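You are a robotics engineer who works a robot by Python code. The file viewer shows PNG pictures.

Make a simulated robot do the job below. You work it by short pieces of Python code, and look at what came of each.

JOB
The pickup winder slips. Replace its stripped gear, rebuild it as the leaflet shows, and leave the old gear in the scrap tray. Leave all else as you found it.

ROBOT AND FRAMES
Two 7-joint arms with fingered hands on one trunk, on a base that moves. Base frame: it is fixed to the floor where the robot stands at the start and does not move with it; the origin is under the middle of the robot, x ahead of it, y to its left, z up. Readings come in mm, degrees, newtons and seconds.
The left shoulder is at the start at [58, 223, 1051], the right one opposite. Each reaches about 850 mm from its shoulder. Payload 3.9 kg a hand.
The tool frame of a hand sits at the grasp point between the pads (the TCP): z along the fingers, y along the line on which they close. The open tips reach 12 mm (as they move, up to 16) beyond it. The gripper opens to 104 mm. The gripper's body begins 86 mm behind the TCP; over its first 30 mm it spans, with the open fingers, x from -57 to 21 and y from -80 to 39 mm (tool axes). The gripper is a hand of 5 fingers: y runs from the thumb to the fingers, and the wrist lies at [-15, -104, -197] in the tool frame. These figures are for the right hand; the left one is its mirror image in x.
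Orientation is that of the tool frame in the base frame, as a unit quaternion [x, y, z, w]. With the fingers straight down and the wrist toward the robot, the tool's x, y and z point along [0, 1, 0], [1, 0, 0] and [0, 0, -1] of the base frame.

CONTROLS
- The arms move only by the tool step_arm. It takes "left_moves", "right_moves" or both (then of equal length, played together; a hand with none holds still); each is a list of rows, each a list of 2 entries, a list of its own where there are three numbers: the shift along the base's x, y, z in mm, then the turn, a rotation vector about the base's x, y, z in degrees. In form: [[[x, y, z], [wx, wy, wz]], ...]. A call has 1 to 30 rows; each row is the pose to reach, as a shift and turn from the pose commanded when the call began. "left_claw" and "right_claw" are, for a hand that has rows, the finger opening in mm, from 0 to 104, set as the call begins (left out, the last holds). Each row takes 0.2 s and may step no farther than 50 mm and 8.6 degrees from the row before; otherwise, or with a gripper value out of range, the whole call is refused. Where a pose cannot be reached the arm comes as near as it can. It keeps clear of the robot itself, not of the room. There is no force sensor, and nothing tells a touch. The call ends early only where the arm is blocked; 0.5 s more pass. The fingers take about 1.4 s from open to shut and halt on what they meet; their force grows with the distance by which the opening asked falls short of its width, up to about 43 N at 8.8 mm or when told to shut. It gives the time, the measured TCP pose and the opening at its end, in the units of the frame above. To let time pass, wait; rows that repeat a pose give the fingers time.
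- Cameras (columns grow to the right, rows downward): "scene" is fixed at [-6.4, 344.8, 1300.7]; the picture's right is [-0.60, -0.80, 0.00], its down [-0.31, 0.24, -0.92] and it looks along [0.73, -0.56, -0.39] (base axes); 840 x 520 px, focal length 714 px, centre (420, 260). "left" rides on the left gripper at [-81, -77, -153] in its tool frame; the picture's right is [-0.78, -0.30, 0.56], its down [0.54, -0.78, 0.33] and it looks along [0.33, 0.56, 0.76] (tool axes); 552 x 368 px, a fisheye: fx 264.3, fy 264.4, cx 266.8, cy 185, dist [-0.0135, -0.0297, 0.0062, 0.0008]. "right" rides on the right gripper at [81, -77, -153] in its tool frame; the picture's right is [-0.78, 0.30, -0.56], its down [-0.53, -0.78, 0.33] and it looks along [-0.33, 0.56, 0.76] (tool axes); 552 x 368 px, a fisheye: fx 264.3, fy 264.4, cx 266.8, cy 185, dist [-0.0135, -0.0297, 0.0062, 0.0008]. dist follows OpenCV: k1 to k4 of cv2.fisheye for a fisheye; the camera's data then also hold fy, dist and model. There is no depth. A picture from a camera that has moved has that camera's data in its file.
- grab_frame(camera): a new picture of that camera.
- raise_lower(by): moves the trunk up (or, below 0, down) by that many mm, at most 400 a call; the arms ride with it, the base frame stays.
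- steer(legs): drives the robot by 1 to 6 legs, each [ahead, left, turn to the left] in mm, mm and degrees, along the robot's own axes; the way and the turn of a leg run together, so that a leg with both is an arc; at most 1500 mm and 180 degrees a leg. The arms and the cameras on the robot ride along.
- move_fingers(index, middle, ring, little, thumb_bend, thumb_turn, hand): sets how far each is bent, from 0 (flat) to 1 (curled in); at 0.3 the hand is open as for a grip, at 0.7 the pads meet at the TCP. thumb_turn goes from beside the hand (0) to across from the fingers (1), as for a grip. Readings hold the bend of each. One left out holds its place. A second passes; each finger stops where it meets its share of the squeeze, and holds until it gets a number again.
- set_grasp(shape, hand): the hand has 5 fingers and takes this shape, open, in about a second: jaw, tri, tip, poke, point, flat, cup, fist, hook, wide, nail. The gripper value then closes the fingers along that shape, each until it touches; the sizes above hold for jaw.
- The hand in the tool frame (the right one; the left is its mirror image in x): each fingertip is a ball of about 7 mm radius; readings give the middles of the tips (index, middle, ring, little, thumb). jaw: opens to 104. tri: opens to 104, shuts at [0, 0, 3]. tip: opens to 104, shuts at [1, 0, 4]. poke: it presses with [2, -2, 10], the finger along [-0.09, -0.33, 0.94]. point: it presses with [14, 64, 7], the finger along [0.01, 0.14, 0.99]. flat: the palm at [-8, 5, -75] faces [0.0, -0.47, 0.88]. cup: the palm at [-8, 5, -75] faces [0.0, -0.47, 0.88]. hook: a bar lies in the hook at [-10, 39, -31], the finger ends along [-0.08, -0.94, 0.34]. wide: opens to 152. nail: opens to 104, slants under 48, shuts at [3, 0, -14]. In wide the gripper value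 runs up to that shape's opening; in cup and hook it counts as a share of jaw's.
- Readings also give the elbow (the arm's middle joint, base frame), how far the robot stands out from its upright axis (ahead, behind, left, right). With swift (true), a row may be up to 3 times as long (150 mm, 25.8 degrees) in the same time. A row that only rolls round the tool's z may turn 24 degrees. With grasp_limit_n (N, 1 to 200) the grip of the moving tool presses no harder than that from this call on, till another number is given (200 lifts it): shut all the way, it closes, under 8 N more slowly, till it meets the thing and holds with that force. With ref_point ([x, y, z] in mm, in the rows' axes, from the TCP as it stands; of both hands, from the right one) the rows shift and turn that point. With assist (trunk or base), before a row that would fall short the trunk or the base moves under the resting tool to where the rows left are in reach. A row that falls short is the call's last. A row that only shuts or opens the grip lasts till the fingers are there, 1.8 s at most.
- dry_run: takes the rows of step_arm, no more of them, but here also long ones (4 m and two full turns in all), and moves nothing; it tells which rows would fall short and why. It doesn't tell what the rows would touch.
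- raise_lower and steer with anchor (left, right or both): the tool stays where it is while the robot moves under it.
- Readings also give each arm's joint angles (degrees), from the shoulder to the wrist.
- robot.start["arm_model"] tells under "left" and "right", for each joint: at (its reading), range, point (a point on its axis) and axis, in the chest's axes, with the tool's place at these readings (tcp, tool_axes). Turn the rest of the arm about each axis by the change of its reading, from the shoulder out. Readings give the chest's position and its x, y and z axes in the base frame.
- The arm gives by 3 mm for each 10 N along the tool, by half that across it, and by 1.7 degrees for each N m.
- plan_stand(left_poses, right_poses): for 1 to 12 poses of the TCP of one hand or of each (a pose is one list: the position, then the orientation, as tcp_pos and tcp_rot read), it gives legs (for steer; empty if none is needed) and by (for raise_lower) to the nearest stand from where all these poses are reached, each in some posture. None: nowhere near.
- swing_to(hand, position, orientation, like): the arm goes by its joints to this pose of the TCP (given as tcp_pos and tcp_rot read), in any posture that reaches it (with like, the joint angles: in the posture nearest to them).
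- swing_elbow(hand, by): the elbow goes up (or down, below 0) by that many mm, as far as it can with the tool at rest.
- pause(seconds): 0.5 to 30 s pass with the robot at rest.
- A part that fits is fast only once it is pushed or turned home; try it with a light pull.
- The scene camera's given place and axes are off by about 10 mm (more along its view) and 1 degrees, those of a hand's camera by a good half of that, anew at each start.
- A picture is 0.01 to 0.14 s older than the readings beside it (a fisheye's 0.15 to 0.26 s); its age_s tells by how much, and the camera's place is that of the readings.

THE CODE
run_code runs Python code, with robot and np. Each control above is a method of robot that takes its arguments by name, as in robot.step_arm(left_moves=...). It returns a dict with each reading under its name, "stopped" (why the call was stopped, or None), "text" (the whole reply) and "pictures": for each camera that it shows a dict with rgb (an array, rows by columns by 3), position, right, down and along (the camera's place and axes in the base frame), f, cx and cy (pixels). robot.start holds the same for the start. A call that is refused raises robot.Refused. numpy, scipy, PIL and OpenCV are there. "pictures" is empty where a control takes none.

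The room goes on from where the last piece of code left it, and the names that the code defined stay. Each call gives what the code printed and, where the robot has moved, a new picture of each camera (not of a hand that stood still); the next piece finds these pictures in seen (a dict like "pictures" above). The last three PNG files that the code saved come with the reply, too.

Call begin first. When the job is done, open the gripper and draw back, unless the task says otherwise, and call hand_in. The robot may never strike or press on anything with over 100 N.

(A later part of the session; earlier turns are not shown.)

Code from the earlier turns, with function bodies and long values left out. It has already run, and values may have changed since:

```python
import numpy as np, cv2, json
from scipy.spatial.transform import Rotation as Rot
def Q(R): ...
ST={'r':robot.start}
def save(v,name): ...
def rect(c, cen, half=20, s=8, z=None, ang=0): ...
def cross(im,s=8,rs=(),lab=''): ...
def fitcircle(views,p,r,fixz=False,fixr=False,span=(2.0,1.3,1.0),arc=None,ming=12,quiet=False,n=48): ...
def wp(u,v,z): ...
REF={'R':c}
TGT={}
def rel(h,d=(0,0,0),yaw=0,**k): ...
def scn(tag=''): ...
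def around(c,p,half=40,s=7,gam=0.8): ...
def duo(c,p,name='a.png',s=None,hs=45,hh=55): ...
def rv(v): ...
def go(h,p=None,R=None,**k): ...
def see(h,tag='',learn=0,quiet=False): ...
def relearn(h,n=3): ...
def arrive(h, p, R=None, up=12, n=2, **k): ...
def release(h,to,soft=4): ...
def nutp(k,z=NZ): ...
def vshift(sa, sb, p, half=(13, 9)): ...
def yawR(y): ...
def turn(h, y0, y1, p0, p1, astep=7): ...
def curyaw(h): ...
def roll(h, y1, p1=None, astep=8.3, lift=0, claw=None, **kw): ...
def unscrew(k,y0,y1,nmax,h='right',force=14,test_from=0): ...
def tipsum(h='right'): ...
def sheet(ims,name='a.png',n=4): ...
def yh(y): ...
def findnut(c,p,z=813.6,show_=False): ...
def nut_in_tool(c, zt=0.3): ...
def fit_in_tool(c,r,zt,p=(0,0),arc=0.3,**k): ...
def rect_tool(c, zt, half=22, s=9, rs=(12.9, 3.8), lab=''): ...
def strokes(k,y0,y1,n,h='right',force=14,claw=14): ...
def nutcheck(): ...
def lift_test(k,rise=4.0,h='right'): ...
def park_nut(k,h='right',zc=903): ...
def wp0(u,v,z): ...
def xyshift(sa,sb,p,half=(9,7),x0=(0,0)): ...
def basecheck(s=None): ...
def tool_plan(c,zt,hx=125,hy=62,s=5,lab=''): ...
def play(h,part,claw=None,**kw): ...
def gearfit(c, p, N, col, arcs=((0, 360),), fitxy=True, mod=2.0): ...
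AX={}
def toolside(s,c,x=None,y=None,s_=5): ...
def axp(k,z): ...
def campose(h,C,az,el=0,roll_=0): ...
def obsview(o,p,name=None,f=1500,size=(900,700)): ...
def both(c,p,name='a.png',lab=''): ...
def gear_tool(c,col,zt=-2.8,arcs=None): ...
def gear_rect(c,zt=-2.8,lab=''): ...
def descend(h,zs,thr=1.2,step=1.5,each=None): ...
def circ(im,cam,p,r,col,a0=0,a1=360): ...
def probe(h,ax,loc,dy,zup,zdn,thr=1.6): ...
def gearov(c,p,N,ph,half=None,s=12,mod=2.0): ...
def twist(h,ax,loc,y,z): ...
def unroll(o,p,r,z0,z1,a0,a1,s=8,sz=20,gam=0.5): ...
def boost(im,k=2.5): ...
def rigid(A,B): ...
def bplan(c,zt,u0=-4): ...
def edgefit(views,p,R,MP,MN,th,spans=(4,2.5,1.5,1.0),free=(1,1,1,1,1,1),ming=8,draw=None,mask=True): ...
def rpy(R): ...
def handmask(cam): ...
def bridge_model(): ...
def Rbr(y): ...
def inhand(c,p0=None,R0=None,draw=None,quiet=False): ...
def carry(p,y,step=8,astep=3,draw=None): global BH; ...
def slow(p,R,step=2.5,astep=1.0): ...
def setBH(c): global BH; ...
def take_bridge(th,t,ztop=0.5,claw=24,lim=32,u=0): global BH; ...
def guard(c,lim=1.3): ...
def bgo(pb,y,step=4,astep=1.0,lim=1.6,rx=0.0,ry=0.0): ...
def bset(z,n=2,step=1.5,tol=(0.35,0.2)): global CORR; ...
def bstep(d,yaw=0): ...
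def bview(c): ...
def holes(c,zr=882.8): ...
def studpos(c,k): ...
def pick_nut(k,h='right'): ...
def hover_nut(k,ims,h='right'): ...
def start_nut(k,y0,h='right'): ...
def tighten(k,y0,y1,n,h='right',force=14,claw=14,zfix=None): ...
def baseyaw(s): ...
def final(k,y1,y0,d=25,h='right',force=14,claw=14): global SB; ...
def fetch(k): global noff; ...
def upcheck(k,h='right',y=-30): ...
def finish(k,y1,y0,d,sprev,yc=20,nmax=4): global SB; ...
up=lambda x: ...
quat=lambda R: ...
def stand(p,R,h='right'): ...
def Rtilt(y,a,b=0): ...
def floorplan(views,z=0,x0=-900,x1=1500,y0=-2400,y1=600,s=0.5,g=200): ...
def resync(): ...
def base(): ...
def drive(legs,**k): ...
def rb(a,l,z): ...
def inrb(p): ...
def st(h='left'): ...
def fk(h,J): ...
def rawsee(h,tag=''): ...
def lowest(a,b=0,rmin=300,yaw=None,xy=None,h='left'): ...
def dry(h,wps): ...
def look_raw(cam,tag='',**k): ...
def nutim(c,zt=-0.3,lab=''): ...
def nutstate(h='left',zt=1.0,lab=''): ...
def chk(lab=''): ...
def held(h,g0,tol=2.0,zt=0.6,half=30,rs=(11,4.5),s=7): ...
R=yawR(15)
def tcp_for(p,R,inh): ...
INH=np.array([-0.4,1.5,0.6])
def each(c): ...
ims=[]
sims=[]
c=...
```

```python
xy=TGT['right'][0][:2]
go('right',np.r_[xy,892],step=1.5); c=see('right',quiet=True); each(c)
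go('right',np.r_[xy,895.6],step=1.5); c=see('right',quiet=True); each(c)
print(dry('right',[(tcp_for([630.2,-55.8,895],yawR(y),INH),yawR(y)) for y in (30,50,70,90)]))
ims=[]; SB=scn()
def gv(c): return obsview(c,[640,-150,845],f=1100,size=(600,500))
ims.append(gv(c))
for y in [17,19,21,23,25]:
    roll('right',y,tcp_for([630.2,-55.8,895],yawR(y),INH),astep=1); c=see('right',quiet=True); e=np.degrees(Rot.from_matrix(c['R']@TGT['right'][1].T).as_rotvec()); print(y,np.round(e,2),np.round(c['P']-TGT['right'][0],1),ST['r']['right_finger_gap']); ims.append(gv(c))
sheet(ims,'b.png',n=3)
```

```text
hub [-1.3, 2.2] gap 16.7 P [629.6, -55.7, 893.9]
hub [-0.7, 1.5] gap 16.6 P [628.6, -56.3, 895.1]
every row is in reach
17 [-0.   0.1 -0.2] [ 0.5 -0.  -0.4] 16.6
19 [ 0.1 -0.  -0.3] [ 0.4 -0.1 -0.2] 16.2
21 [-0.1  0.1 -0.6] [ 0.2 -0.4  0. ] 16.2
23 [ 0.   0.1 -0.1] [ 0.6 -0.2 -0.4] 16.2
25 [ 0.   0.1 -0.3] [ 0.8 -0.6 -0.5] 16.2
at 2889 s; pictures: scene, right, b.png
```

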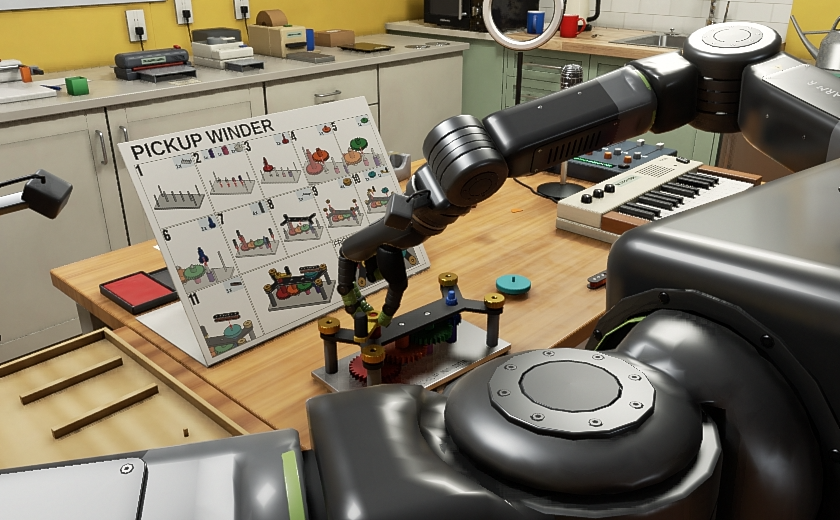

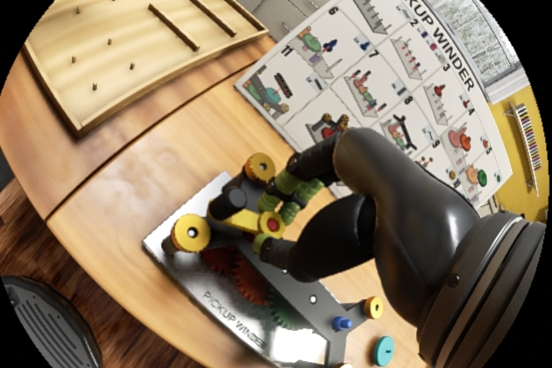

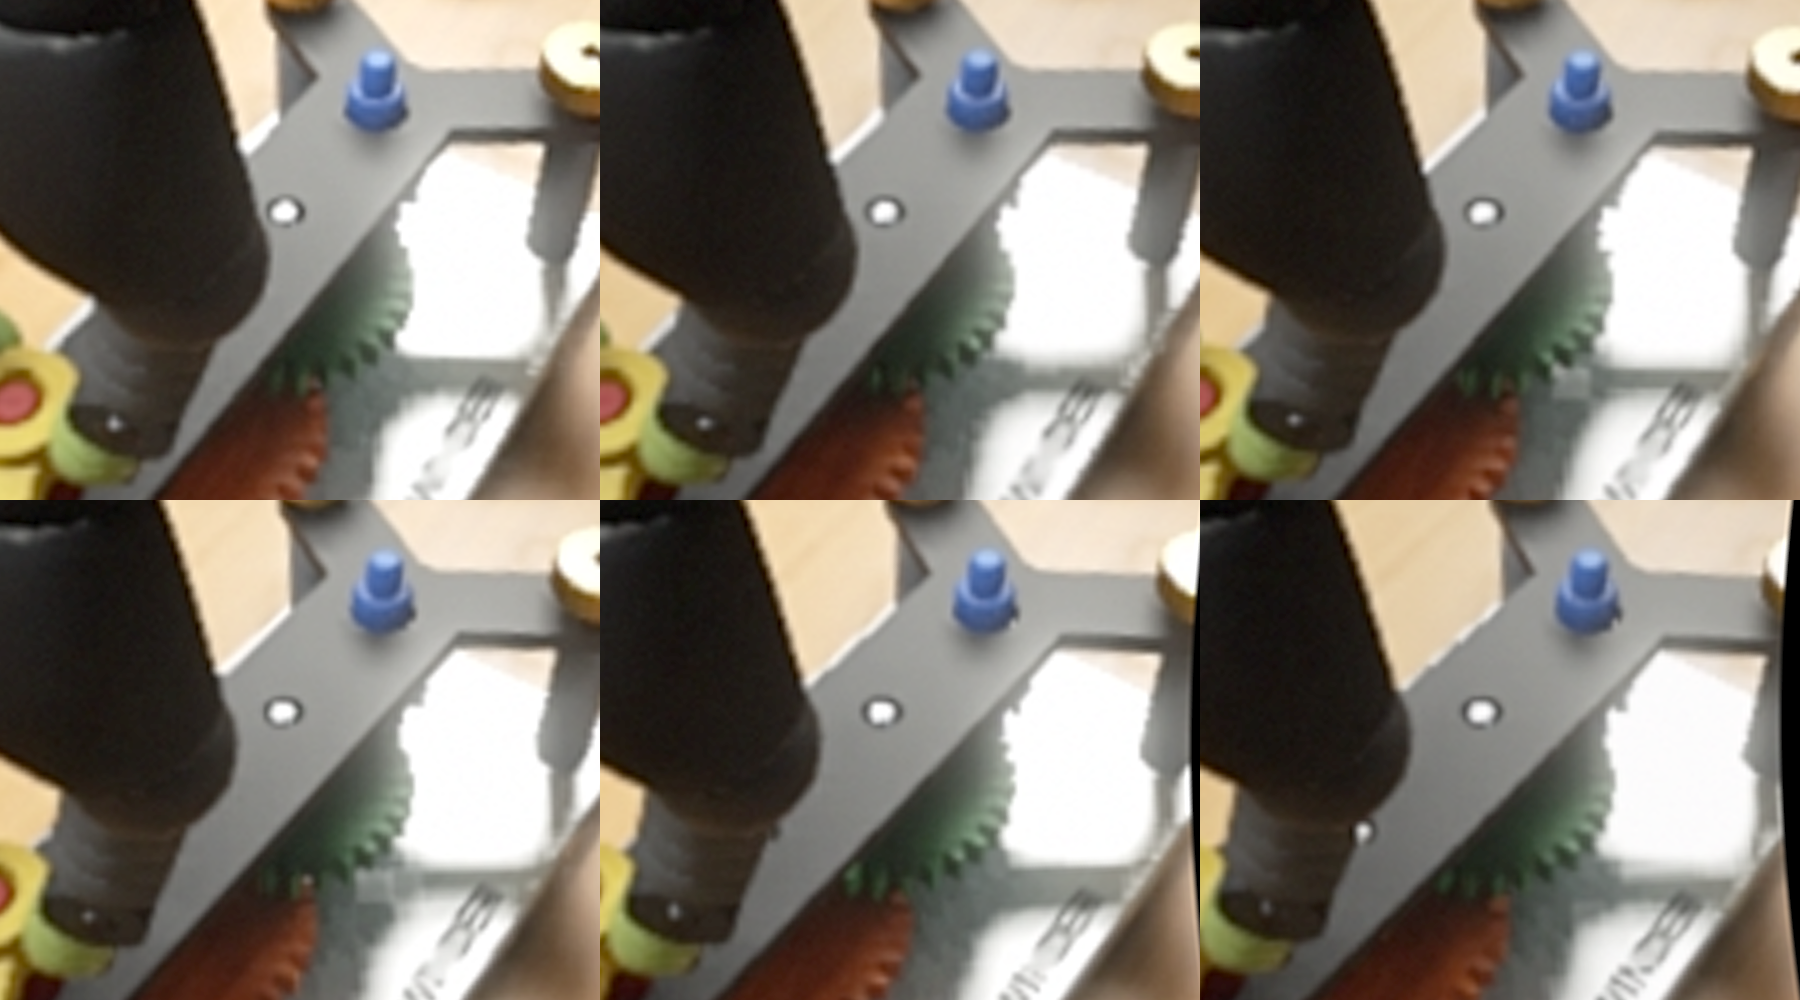

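```python
ims=[]; sims=[]
for y in [35,45,60,75,90]:
    roll('right',y,tcp_for([630.2,-55.8,895],yawR(y),INH),astep=2); c=see('right',quiet=True); s=scn(); e=np.degrees(Rot.from_matrix(c['R']@TGT['right'][1].T).as_rotvec()); b=baseyaw(s)
    print(y,np.round(e,2),np.round(c['P']-TGT['right'][0],1),ST['r']['right_finger_gap'],b.tolist()); ims.append(rect_tool(c,0.6,half=30,s=6,rs=(11,4.5))); sims.append(around(s,wp(0,0,840),60,3)[:360,:360])
    if abs(e[2])>1.2: print('RESISTS'); break
sheet(ims+sims,'b.png',n=len(ims))
```

```text
35 [ 0.1 -0.  -0.4] [ 0.3 -0.6 -0.5] 16.2 [-5.1, 2.6, -0.0, -0.0, 0.0, 0.0]
45 [-0.   0.  -0.2] [ 0.7  0.2 -0.7] 16.7 [-4.1, 2.2, -0.0, -0.0, 0.0, 0.0]
60 [ 0.   0.  -0.3] [ 0.3  0.3 -0.9] 16.8 [-5.3, 3.2, -0.0, -0.0, 0.0, 0.0]
75 [-0.1  0.1 -0.3] [-0.   0.6 -0.7] 16.2 [-5.7, 3.5, -0.0, -0.0, 0.0, 0.0]
90 [-0.1  0.2 -0.2] [-0.3 -0.  -0.1] 16.2 [-8.4, 6.7, 0.0, -0.0, 0.0, 0.1]
at 2901 s; pictures: scene, right, b.png
```

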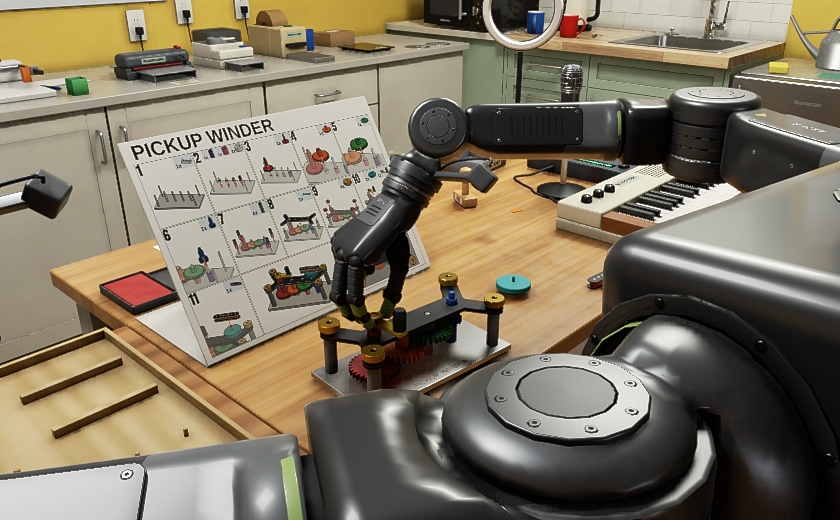

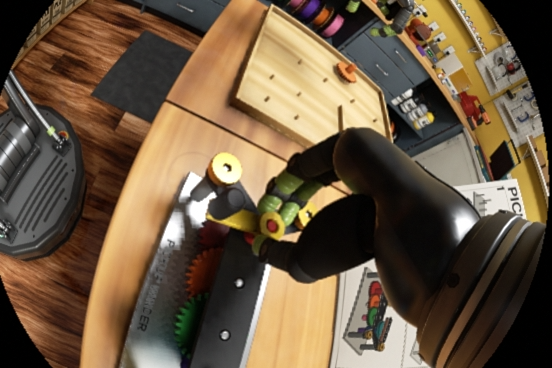

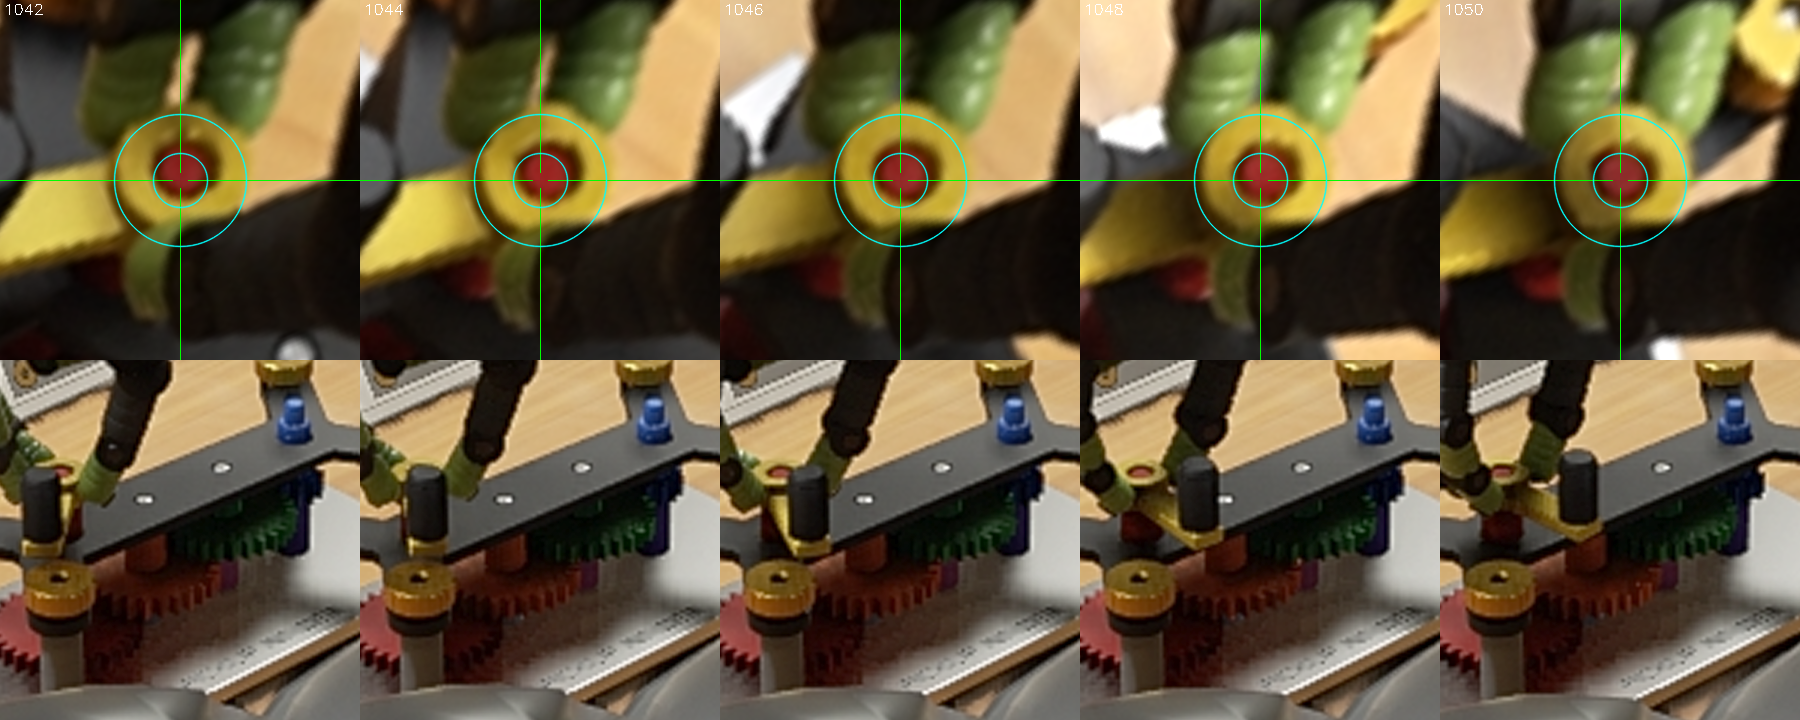

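```python
go('right',claw=36); c=see('right'); rel('right',[0,0,50],step=6); c=see('right'); s=scn()
a=around(s,[630.2,-55.8,890],40,8); b=around(REF['scene'],[630.6,-55.2,890],40,8)
print(vshift(REF['scene'],s,np.array([630.4,-55.5,895]),(9,4)))
go('right',[690,-330,945],yawR(10),step=20,astep=6); c=see('right')
save(np.hstack([a,b]),'b.png')
views=[]
for p,y in [([713,-363,890],10),([713,-363,870],-20)]:
    go('right',p,yawR(y),step=15,astep=6,claw=72); views.append(see('right',learn=0.5))
x=fitcircle(views,[713.3,-363.1,818.6],26.8,fixz=True,span=(3,2,1.2),arc=0.3)
x2=fitcircle(views,x[:3],26.8,span=(1.5,1.2),arc=0.3)
sheet([cross(rect(c,x[:3],40,9),9,(2.5,26.8),str(c['id'])) for c in views],n=2)
```

```text
see right 1052  tool [629.5, -57.3, 895.7] off tgt [-0.3, -0.0, 0.1] [-0.2, 0.2, -0.2] gap 35.6 tips [[9.3, 24.4, 4.1], [-8.8, 25.1, 4.9], [-0.1, -24.6, 3.0]]
see right 1053  tool [630.6, -57.1, 944.5] off tgt [0.8, 0.2, -1.1] [-0.1, 0.2, -0.2] gap 35.6 tips [[9.3, 24.4, 4.1], [-8.8, 25.1, 4.9], [-0.1, -24.6, 3.0]]
(-0.25, np.float64(0.97))
see right 1055  tool [689.6, -331.9, 946.6] off tgt [-0.4, -1.9, 1.6] [0.3, 0.1, -0.3] gap 35.6 tips [[9.3, 24.4, 4.1], [-8.8, 25.1, 4.9], [-0.1, -24.6, 3.0]]
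see right 1056  tool [713.1, -363.9, 890.2] off tgt [0.1, -0.9, 0.2] [0.3, 0.1, -0.2] gap 70.5 tips [[8.6, 43.7, 4.6], [-8.8, 42.9, 3.9], [-0.2, -42.7, 2.4]]
see right 1057  tool [713.0, -363.4, 870.0] off tgt [0.0, -0.4, 0.0] [0.2, -0.3, 0.0] gap 70.5 tips [[8.6, 43.7, 4.6], [-8.8, 42.9, 3.9], [-0.2, -42.7, 2.4]]
circle [713.1, -363.86, 818.6, 26.57] n 56 mad 0.2
circle [713.89, -364.97, 815.54, 27.25] n 56 mad 0.1
at 2913 s; pictures: scene, right, b.png, a.png
```

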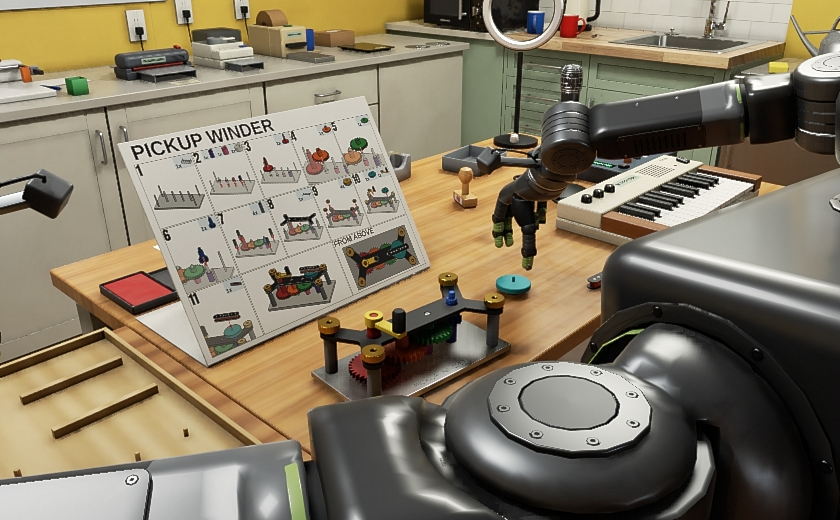

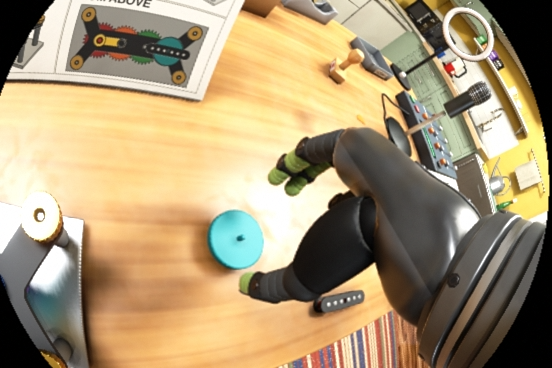

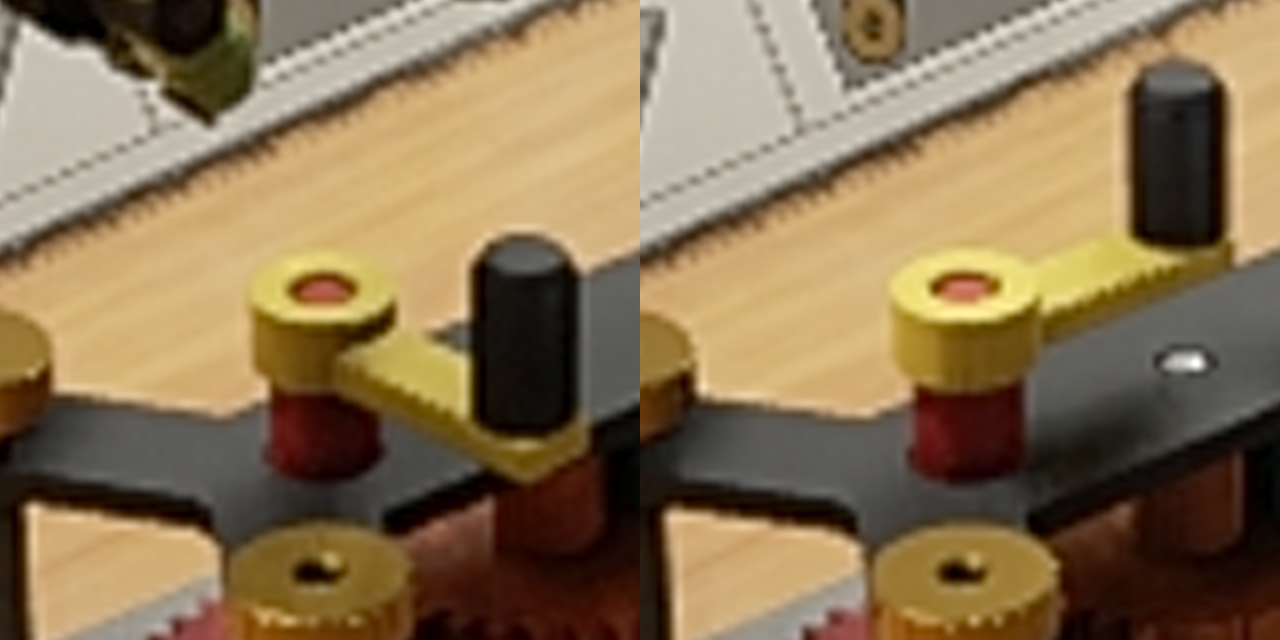

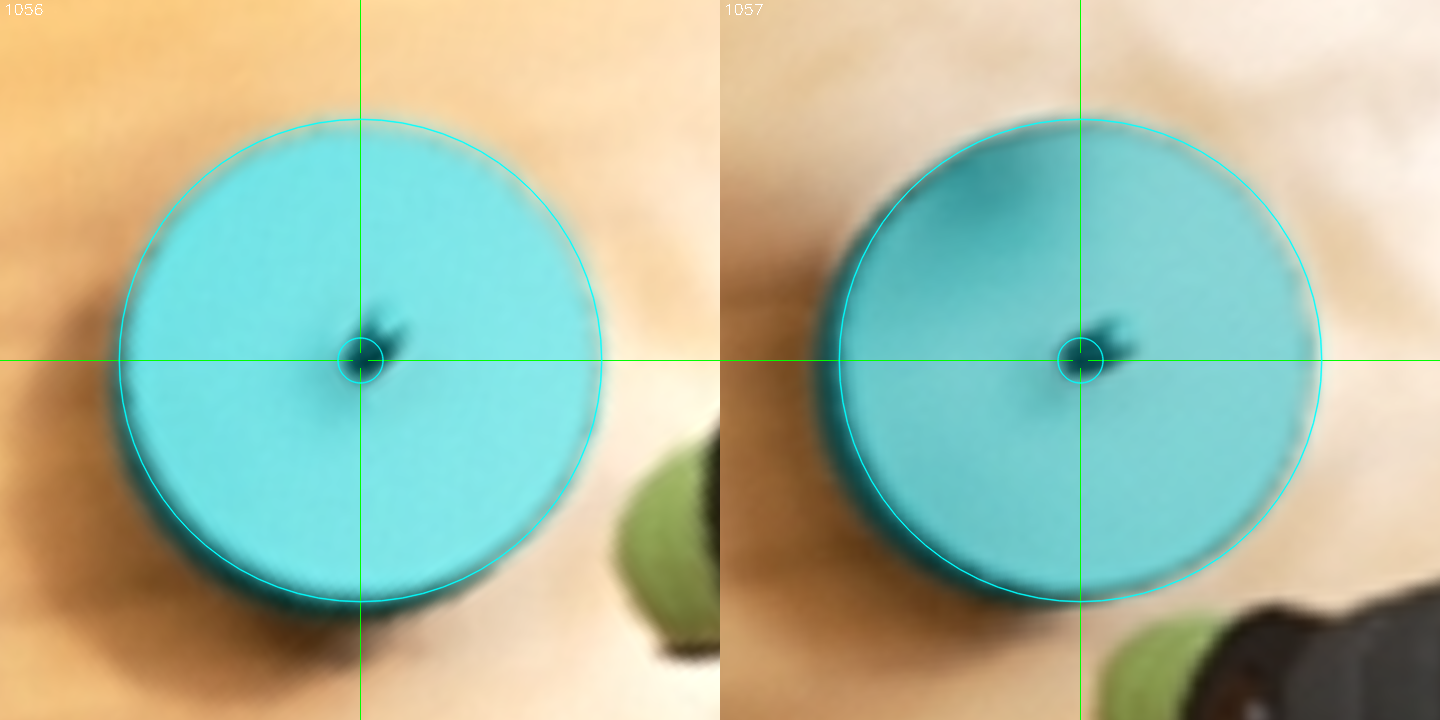

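```python
PL=np.array([713.1,-363.8,818.3]); R=yawR(5)
print(dry('right',[(PL+[0,0,40],R),(PL,R),(PL+[0,0,100],R),([641,-183,920],R),([641,-183,888],R)]))
go('right',PL+[0,0,40],R,step=8,astep=4); c=see('right',learn=0.6)
go('right',PL+[0,0,20],step=6); c=see('right',learn=0.6)
o,c=descend('right',[830,824,820.5,818.3],thr=1.8,step=3)
c=see('right'); x=fit_in_tool(c,26.7,c['P'][2]-818.6,span=(2.5,1.2)); print(x)
save(rect_tool(c,c['P'][2]-818.6,half=50,s=8,rs=(26.7,2.5)),'b.png'); duo(c,PL,hh=70)
```

```text
every row is in reach
see right 1058  tool [712.9, -363.4, 858.4] off tgt [-0.2, 0.4, 0.1] [-0.0, -0.1, -0.4] gap 70.5 tips [[8.6, 43.7, 4.6], [-8.8, 42.9, 3.9], [-0.2, -42.7, 2.4]]
see right 1059  tool [713.4, -363.4, 837.9] off tgt [0.3, 0.4, -0.4] [-0.0, -0.1, 0.1] gap 70.5 tips [[8.6, 43.7, 4.6], [-8.8, 42.9, 3.9], [-0.2, -42.7, 2.4]]
z 830: [-0.4, -0.0, 0.2]; z 824: [-0.0, 0.6, 0.0]; z 820.5: [0.2, 0.7, 0.4]; z 818.3: [0.1, 0.2, 0.1]; 
see right 1064  tool [713.4, -363.5, 818.3] off tgt [0.3, 0.3, -0.0] [-0.1, -0.1, 0.1] gap 70.5 tips [[8.6, 43.7, 4.6], [-8.8, 42.9, 3.9], [-0.2, -42.7, 2.4]]
[-0.3 -0.4 -0.3 26.7]
at 2923 s; pictures: scene, right, b.png, a.png
```

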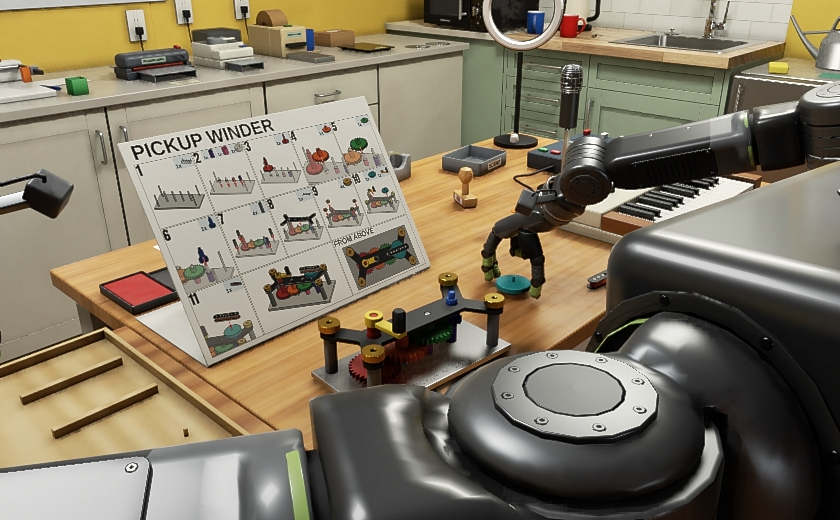

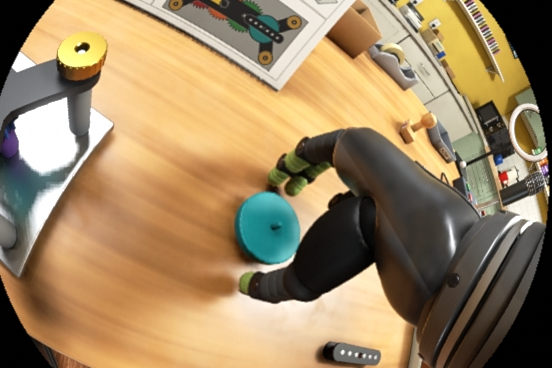

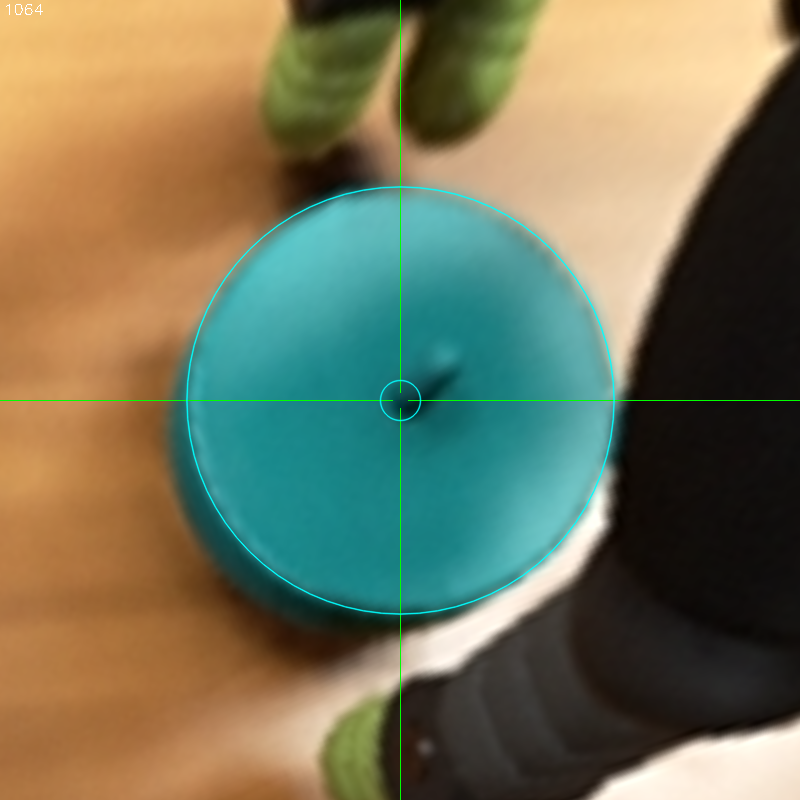

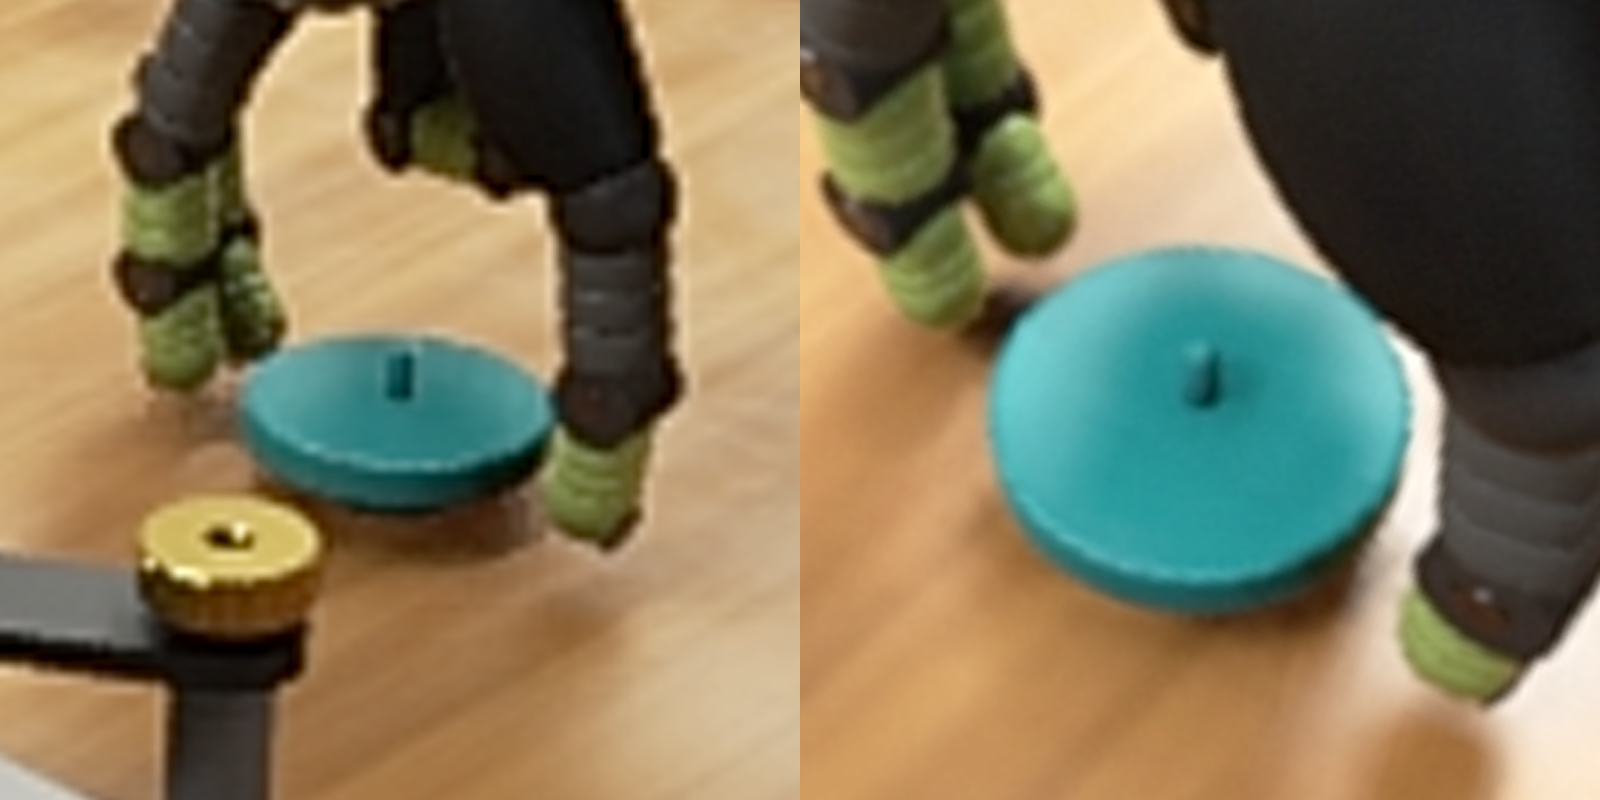

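```python
go('right',claw=58); go('right',claw=44,grasp_limit_n=18); c=see('right'); x=fit_in_tool(c,26.7,-0.3,span=(2.5,1.2)); print(x); a=rect_tool(c,-0.3,half=45,s=8,rs=(26.7,2.5))
rel('right',[0,0,8],step=3); c=see('right'); x=fit_in_tool(c,26.7,-0.3,span=(2.5,1.2),fixr=False); print(x); b=rect_tool(c,-0.3,half=45,s=8,rs=(26.7,2.5))
save(np.hstack([a,b]),'b.png'); duo(c,c['P'],hh=70)
```

```text
see right 1066  tool [713.0, -363.7, 818.4] off tgt [-0.1, 0.1, 0.1] [-0.1, -0.1, 0.1] gap 45.5 tips [[8.5, 31.1, 3.9], [-9.0, 31.1, 3.7], [0.0, -31.1, 3.0]]
[-0.2 -0.6 -0.3 26.7]
see right 1067  tool [712.6, -363.3, 826.5] off tgt [-0.5, 0.5, 0.2] [-0.1, -0.1, 0.1] gap 46.3 tips [[8.7, 30.2, 4.1], [-9.0, 31.1, 3.7], [0.0, -31.1, 3.0]]
[-0.5 -0.2 -0.3 26.2]
at 2928 s; pictures: scene, right, b.png, a.png
```

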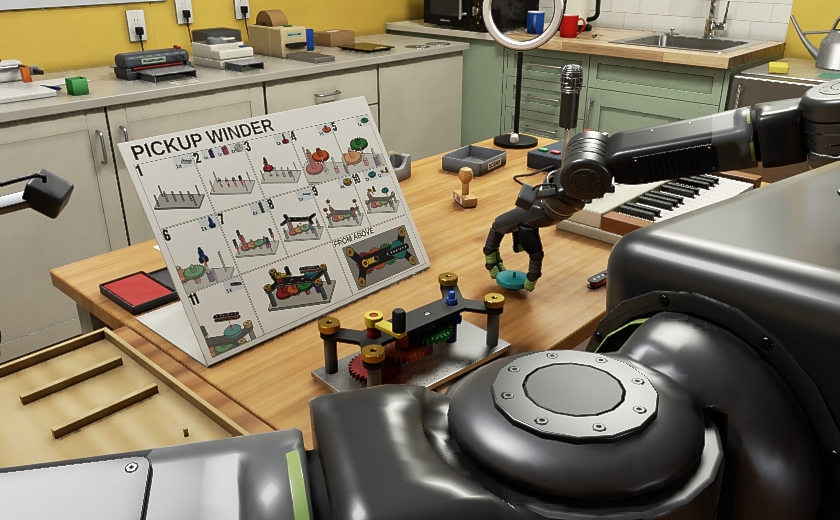

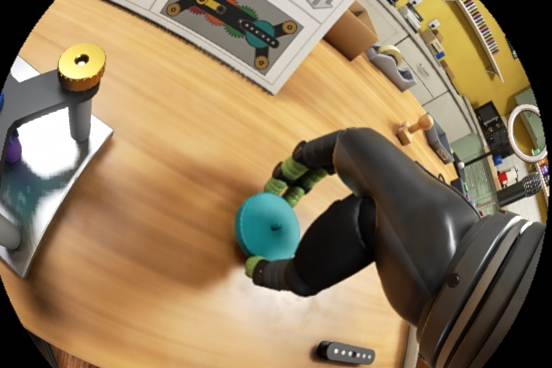

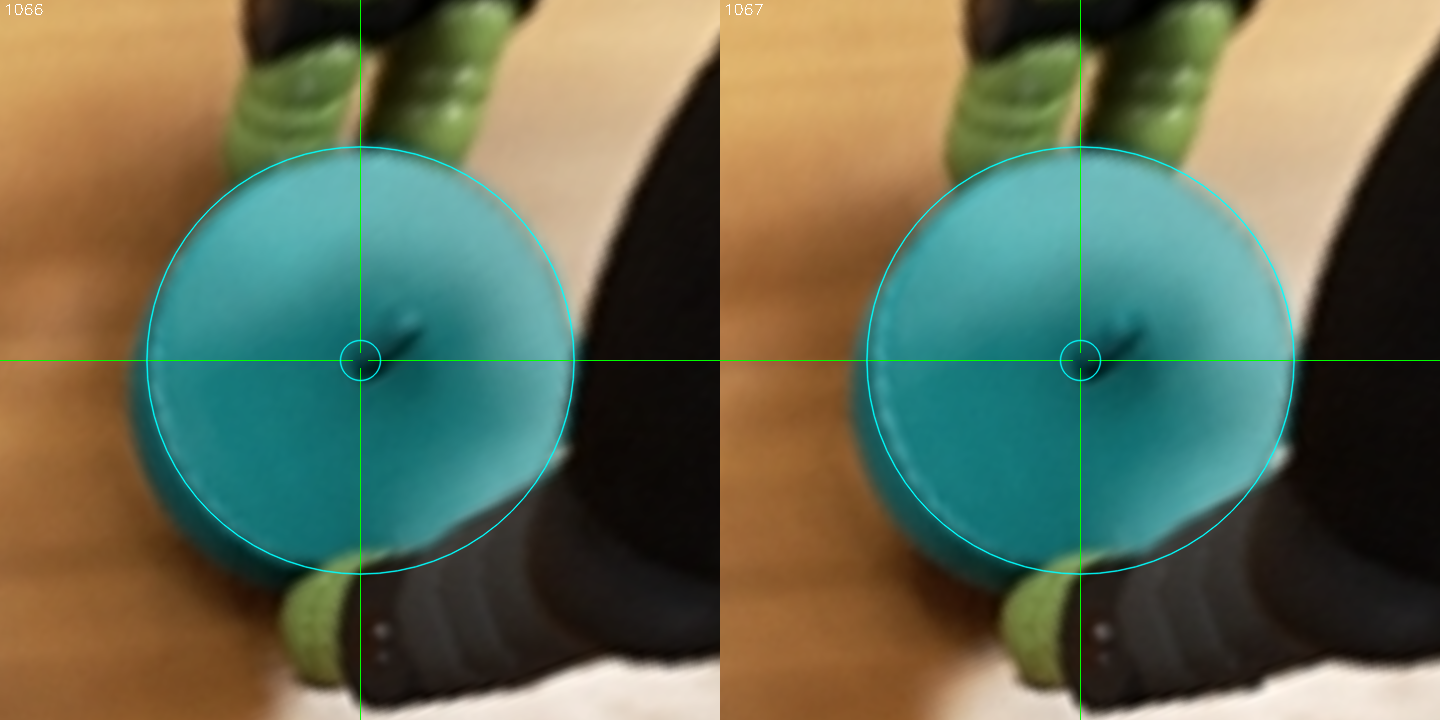

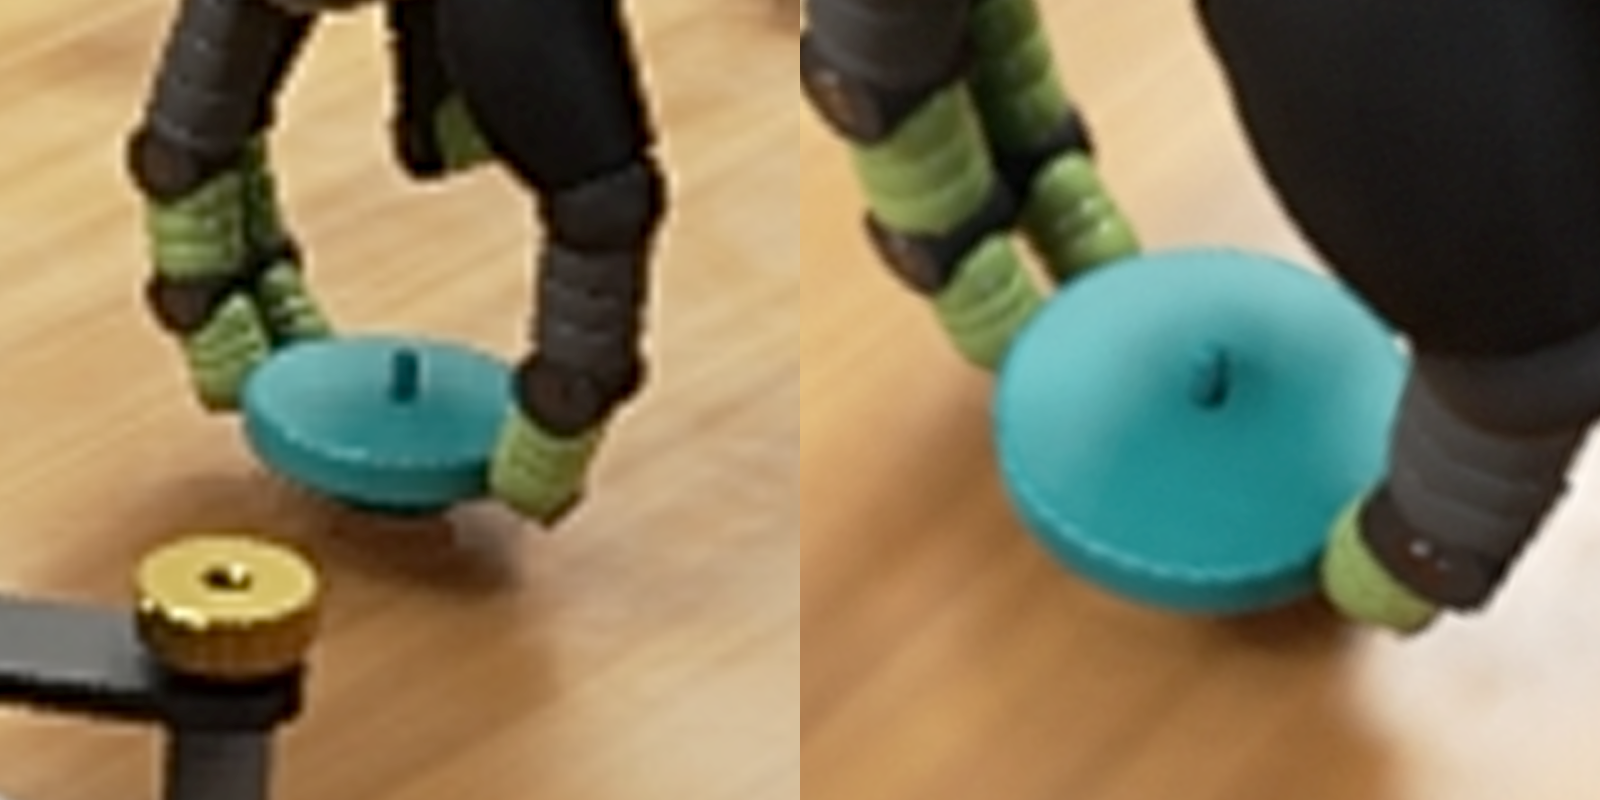

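```python
ims=[]
for p in [[713,-363,875],[705,-330,922],[665,-240,922]]:
    go('right',p,step=6); c,im=held('right',46,zt=-0.3,half=40,rs=(26.7,2.5),s=5); ims.append(im)
x=fit_in_tool(c,26.5,-0.3,span=(2.5,1.2)); print(x)
INH=np.array([x[0],x[1],-0.3]); R=yawR(5); BL=AX['blue']
for z in [920,912,908,905.5]:
    go('right',tcp_for([BL[0],BL[1],z],R,INH),step=5); c=see('right',learn=0.5,quiet=True)
go('right'); c,im=held('right',46,zt=-0.3,half=40,rs=(26.7,2.5),s=5); ims.append(im)
x=fit_in_tool(c,26.5,-0.3,span=(2.5,1.2)); print(x, c['P']+c['R']@x[:3])
sheet(ims,'b.png'); s=duo(c,[BL[0],BL[1],892],hs=32,hh=60)
```

```text
see right 1069  tool [711.9, -363.2, 875.0] off tgt [-1.1, -0.2, 0.0] [-0.1, -0.1, 0.1] gap 46.3 tips [[8.7, 30.2, 4.1], [-9.0, 31.1, 3.7], [0.0, -31.1, 3.0]]
see right 1070  tool [704.3, -329.5, 923.0] off tgt [-0.7, 0.5, 1.0] [-0.1, -0.1, 0.1] gap 46.2 tips [[8.7, 30.2, 4.1], [-9.0, 31.1, 3.7], [0.0, -31.1, 3.0]]
see right 1071  tool [664.5, -239.6, 922.4] off tgt [-0.5, 0.4, 0.4] [-0.1, -0.1, 0.1] gap 46.2 tips [[8.7, 30.2, 4.1], [-9.0, 31.1, 3.7], [0.0, -31.1, 3.0]]
[-0.3 -0.5 -0.3 26.5]
see right 1076  tool [642.0, -183.0, 905.6] off tgt [0.4, -0.4, 0.4] [-0.2, 0.1, 0.1] gap 46.2 tips [[8.7, 30.2, 4.1], [-9.0, 31.1, 3.7], [0.0, -31.1, 3.0]]
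[-0.2 -0.6 -0.3 26.5] [ 641.5 -183.2  905.9]
at 2946 s; pictures: scene, right, b.png, a.png
```

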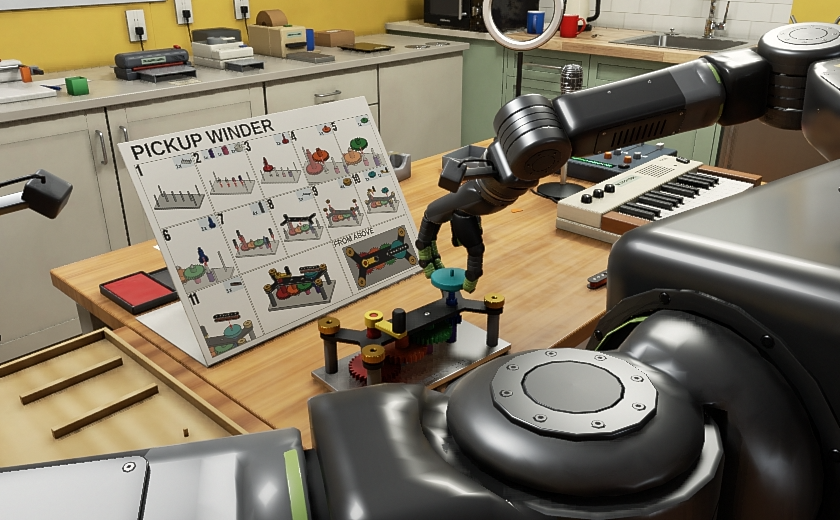

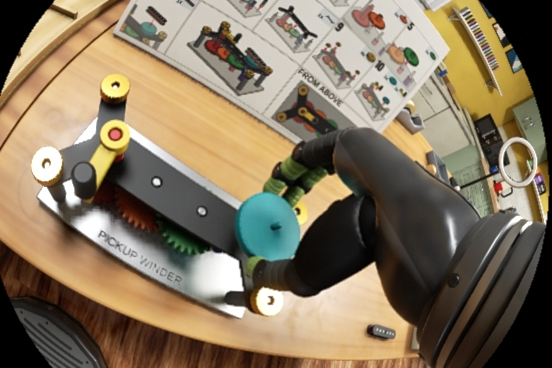

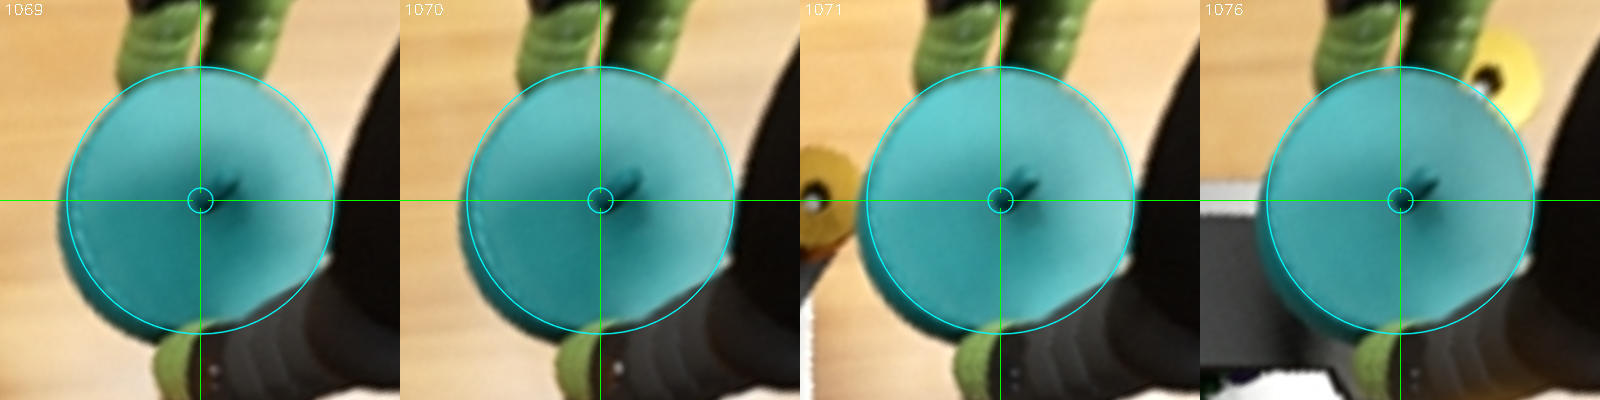

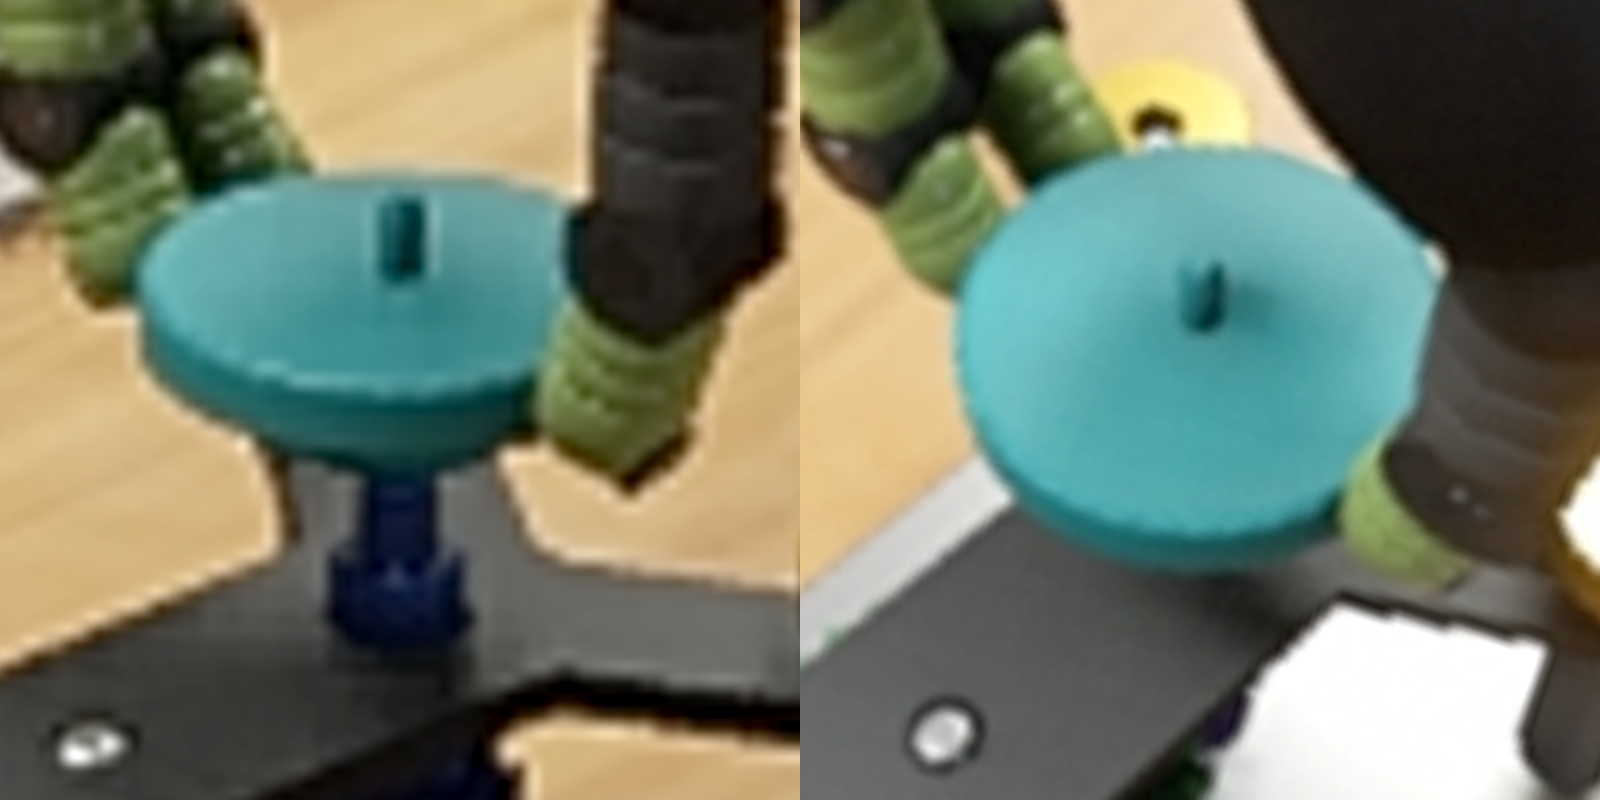

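```python
ims=[]
def each(c):
    x=fit_in_tool(c,26.5,-0.3,p=(-0.3,-0.5),span=(2.0,1.0)); print('platter',np.round(x[:2],1).tolist(),'gap',ST['r']['right_finger_gap'],'P',np.round(c['P'],1).tolist()); ims.append(rect_tool(c,-0.3,half=36,s=5,rs=(26.7,2.5)))
o,c=descend('right',[903,901,899,897,895.2],thr=1.3,step=2,each=each)
sheet(ims,'b.png',n=5); s=duo(c,[BL[0],BL[1],888],hs=32,hh=60)
```

```text
z 903: [0.1, -0.2, 0.2]; platter [-0.2, -0.6] gap 46.2 P [641.7, -182.7, 903.2]
z 901: [0.4, -0.0, 0.0]; platter [-0.4, -0.4] gap 46.6 P [642.0, -182.6, 901.0]
z 899: [-0.2, -0.1, -0.3]; platter [-0.3, -0.4] gap 46.6 P [641.5, -182.6, 898.7]
z 897: [0.1, 0.2, 0.5]; platter [-0.4, -0.5] gap 46.6 P [641.8, -182.4, 897.5]
z 895.2: [-0.1, -0.4, 0.3]; platter [-0.4, -0.4] gap 45.9 P [641.5, -182.9, 895.5]
at 2952 s; pictures: scene, right, b.png, a.png
```

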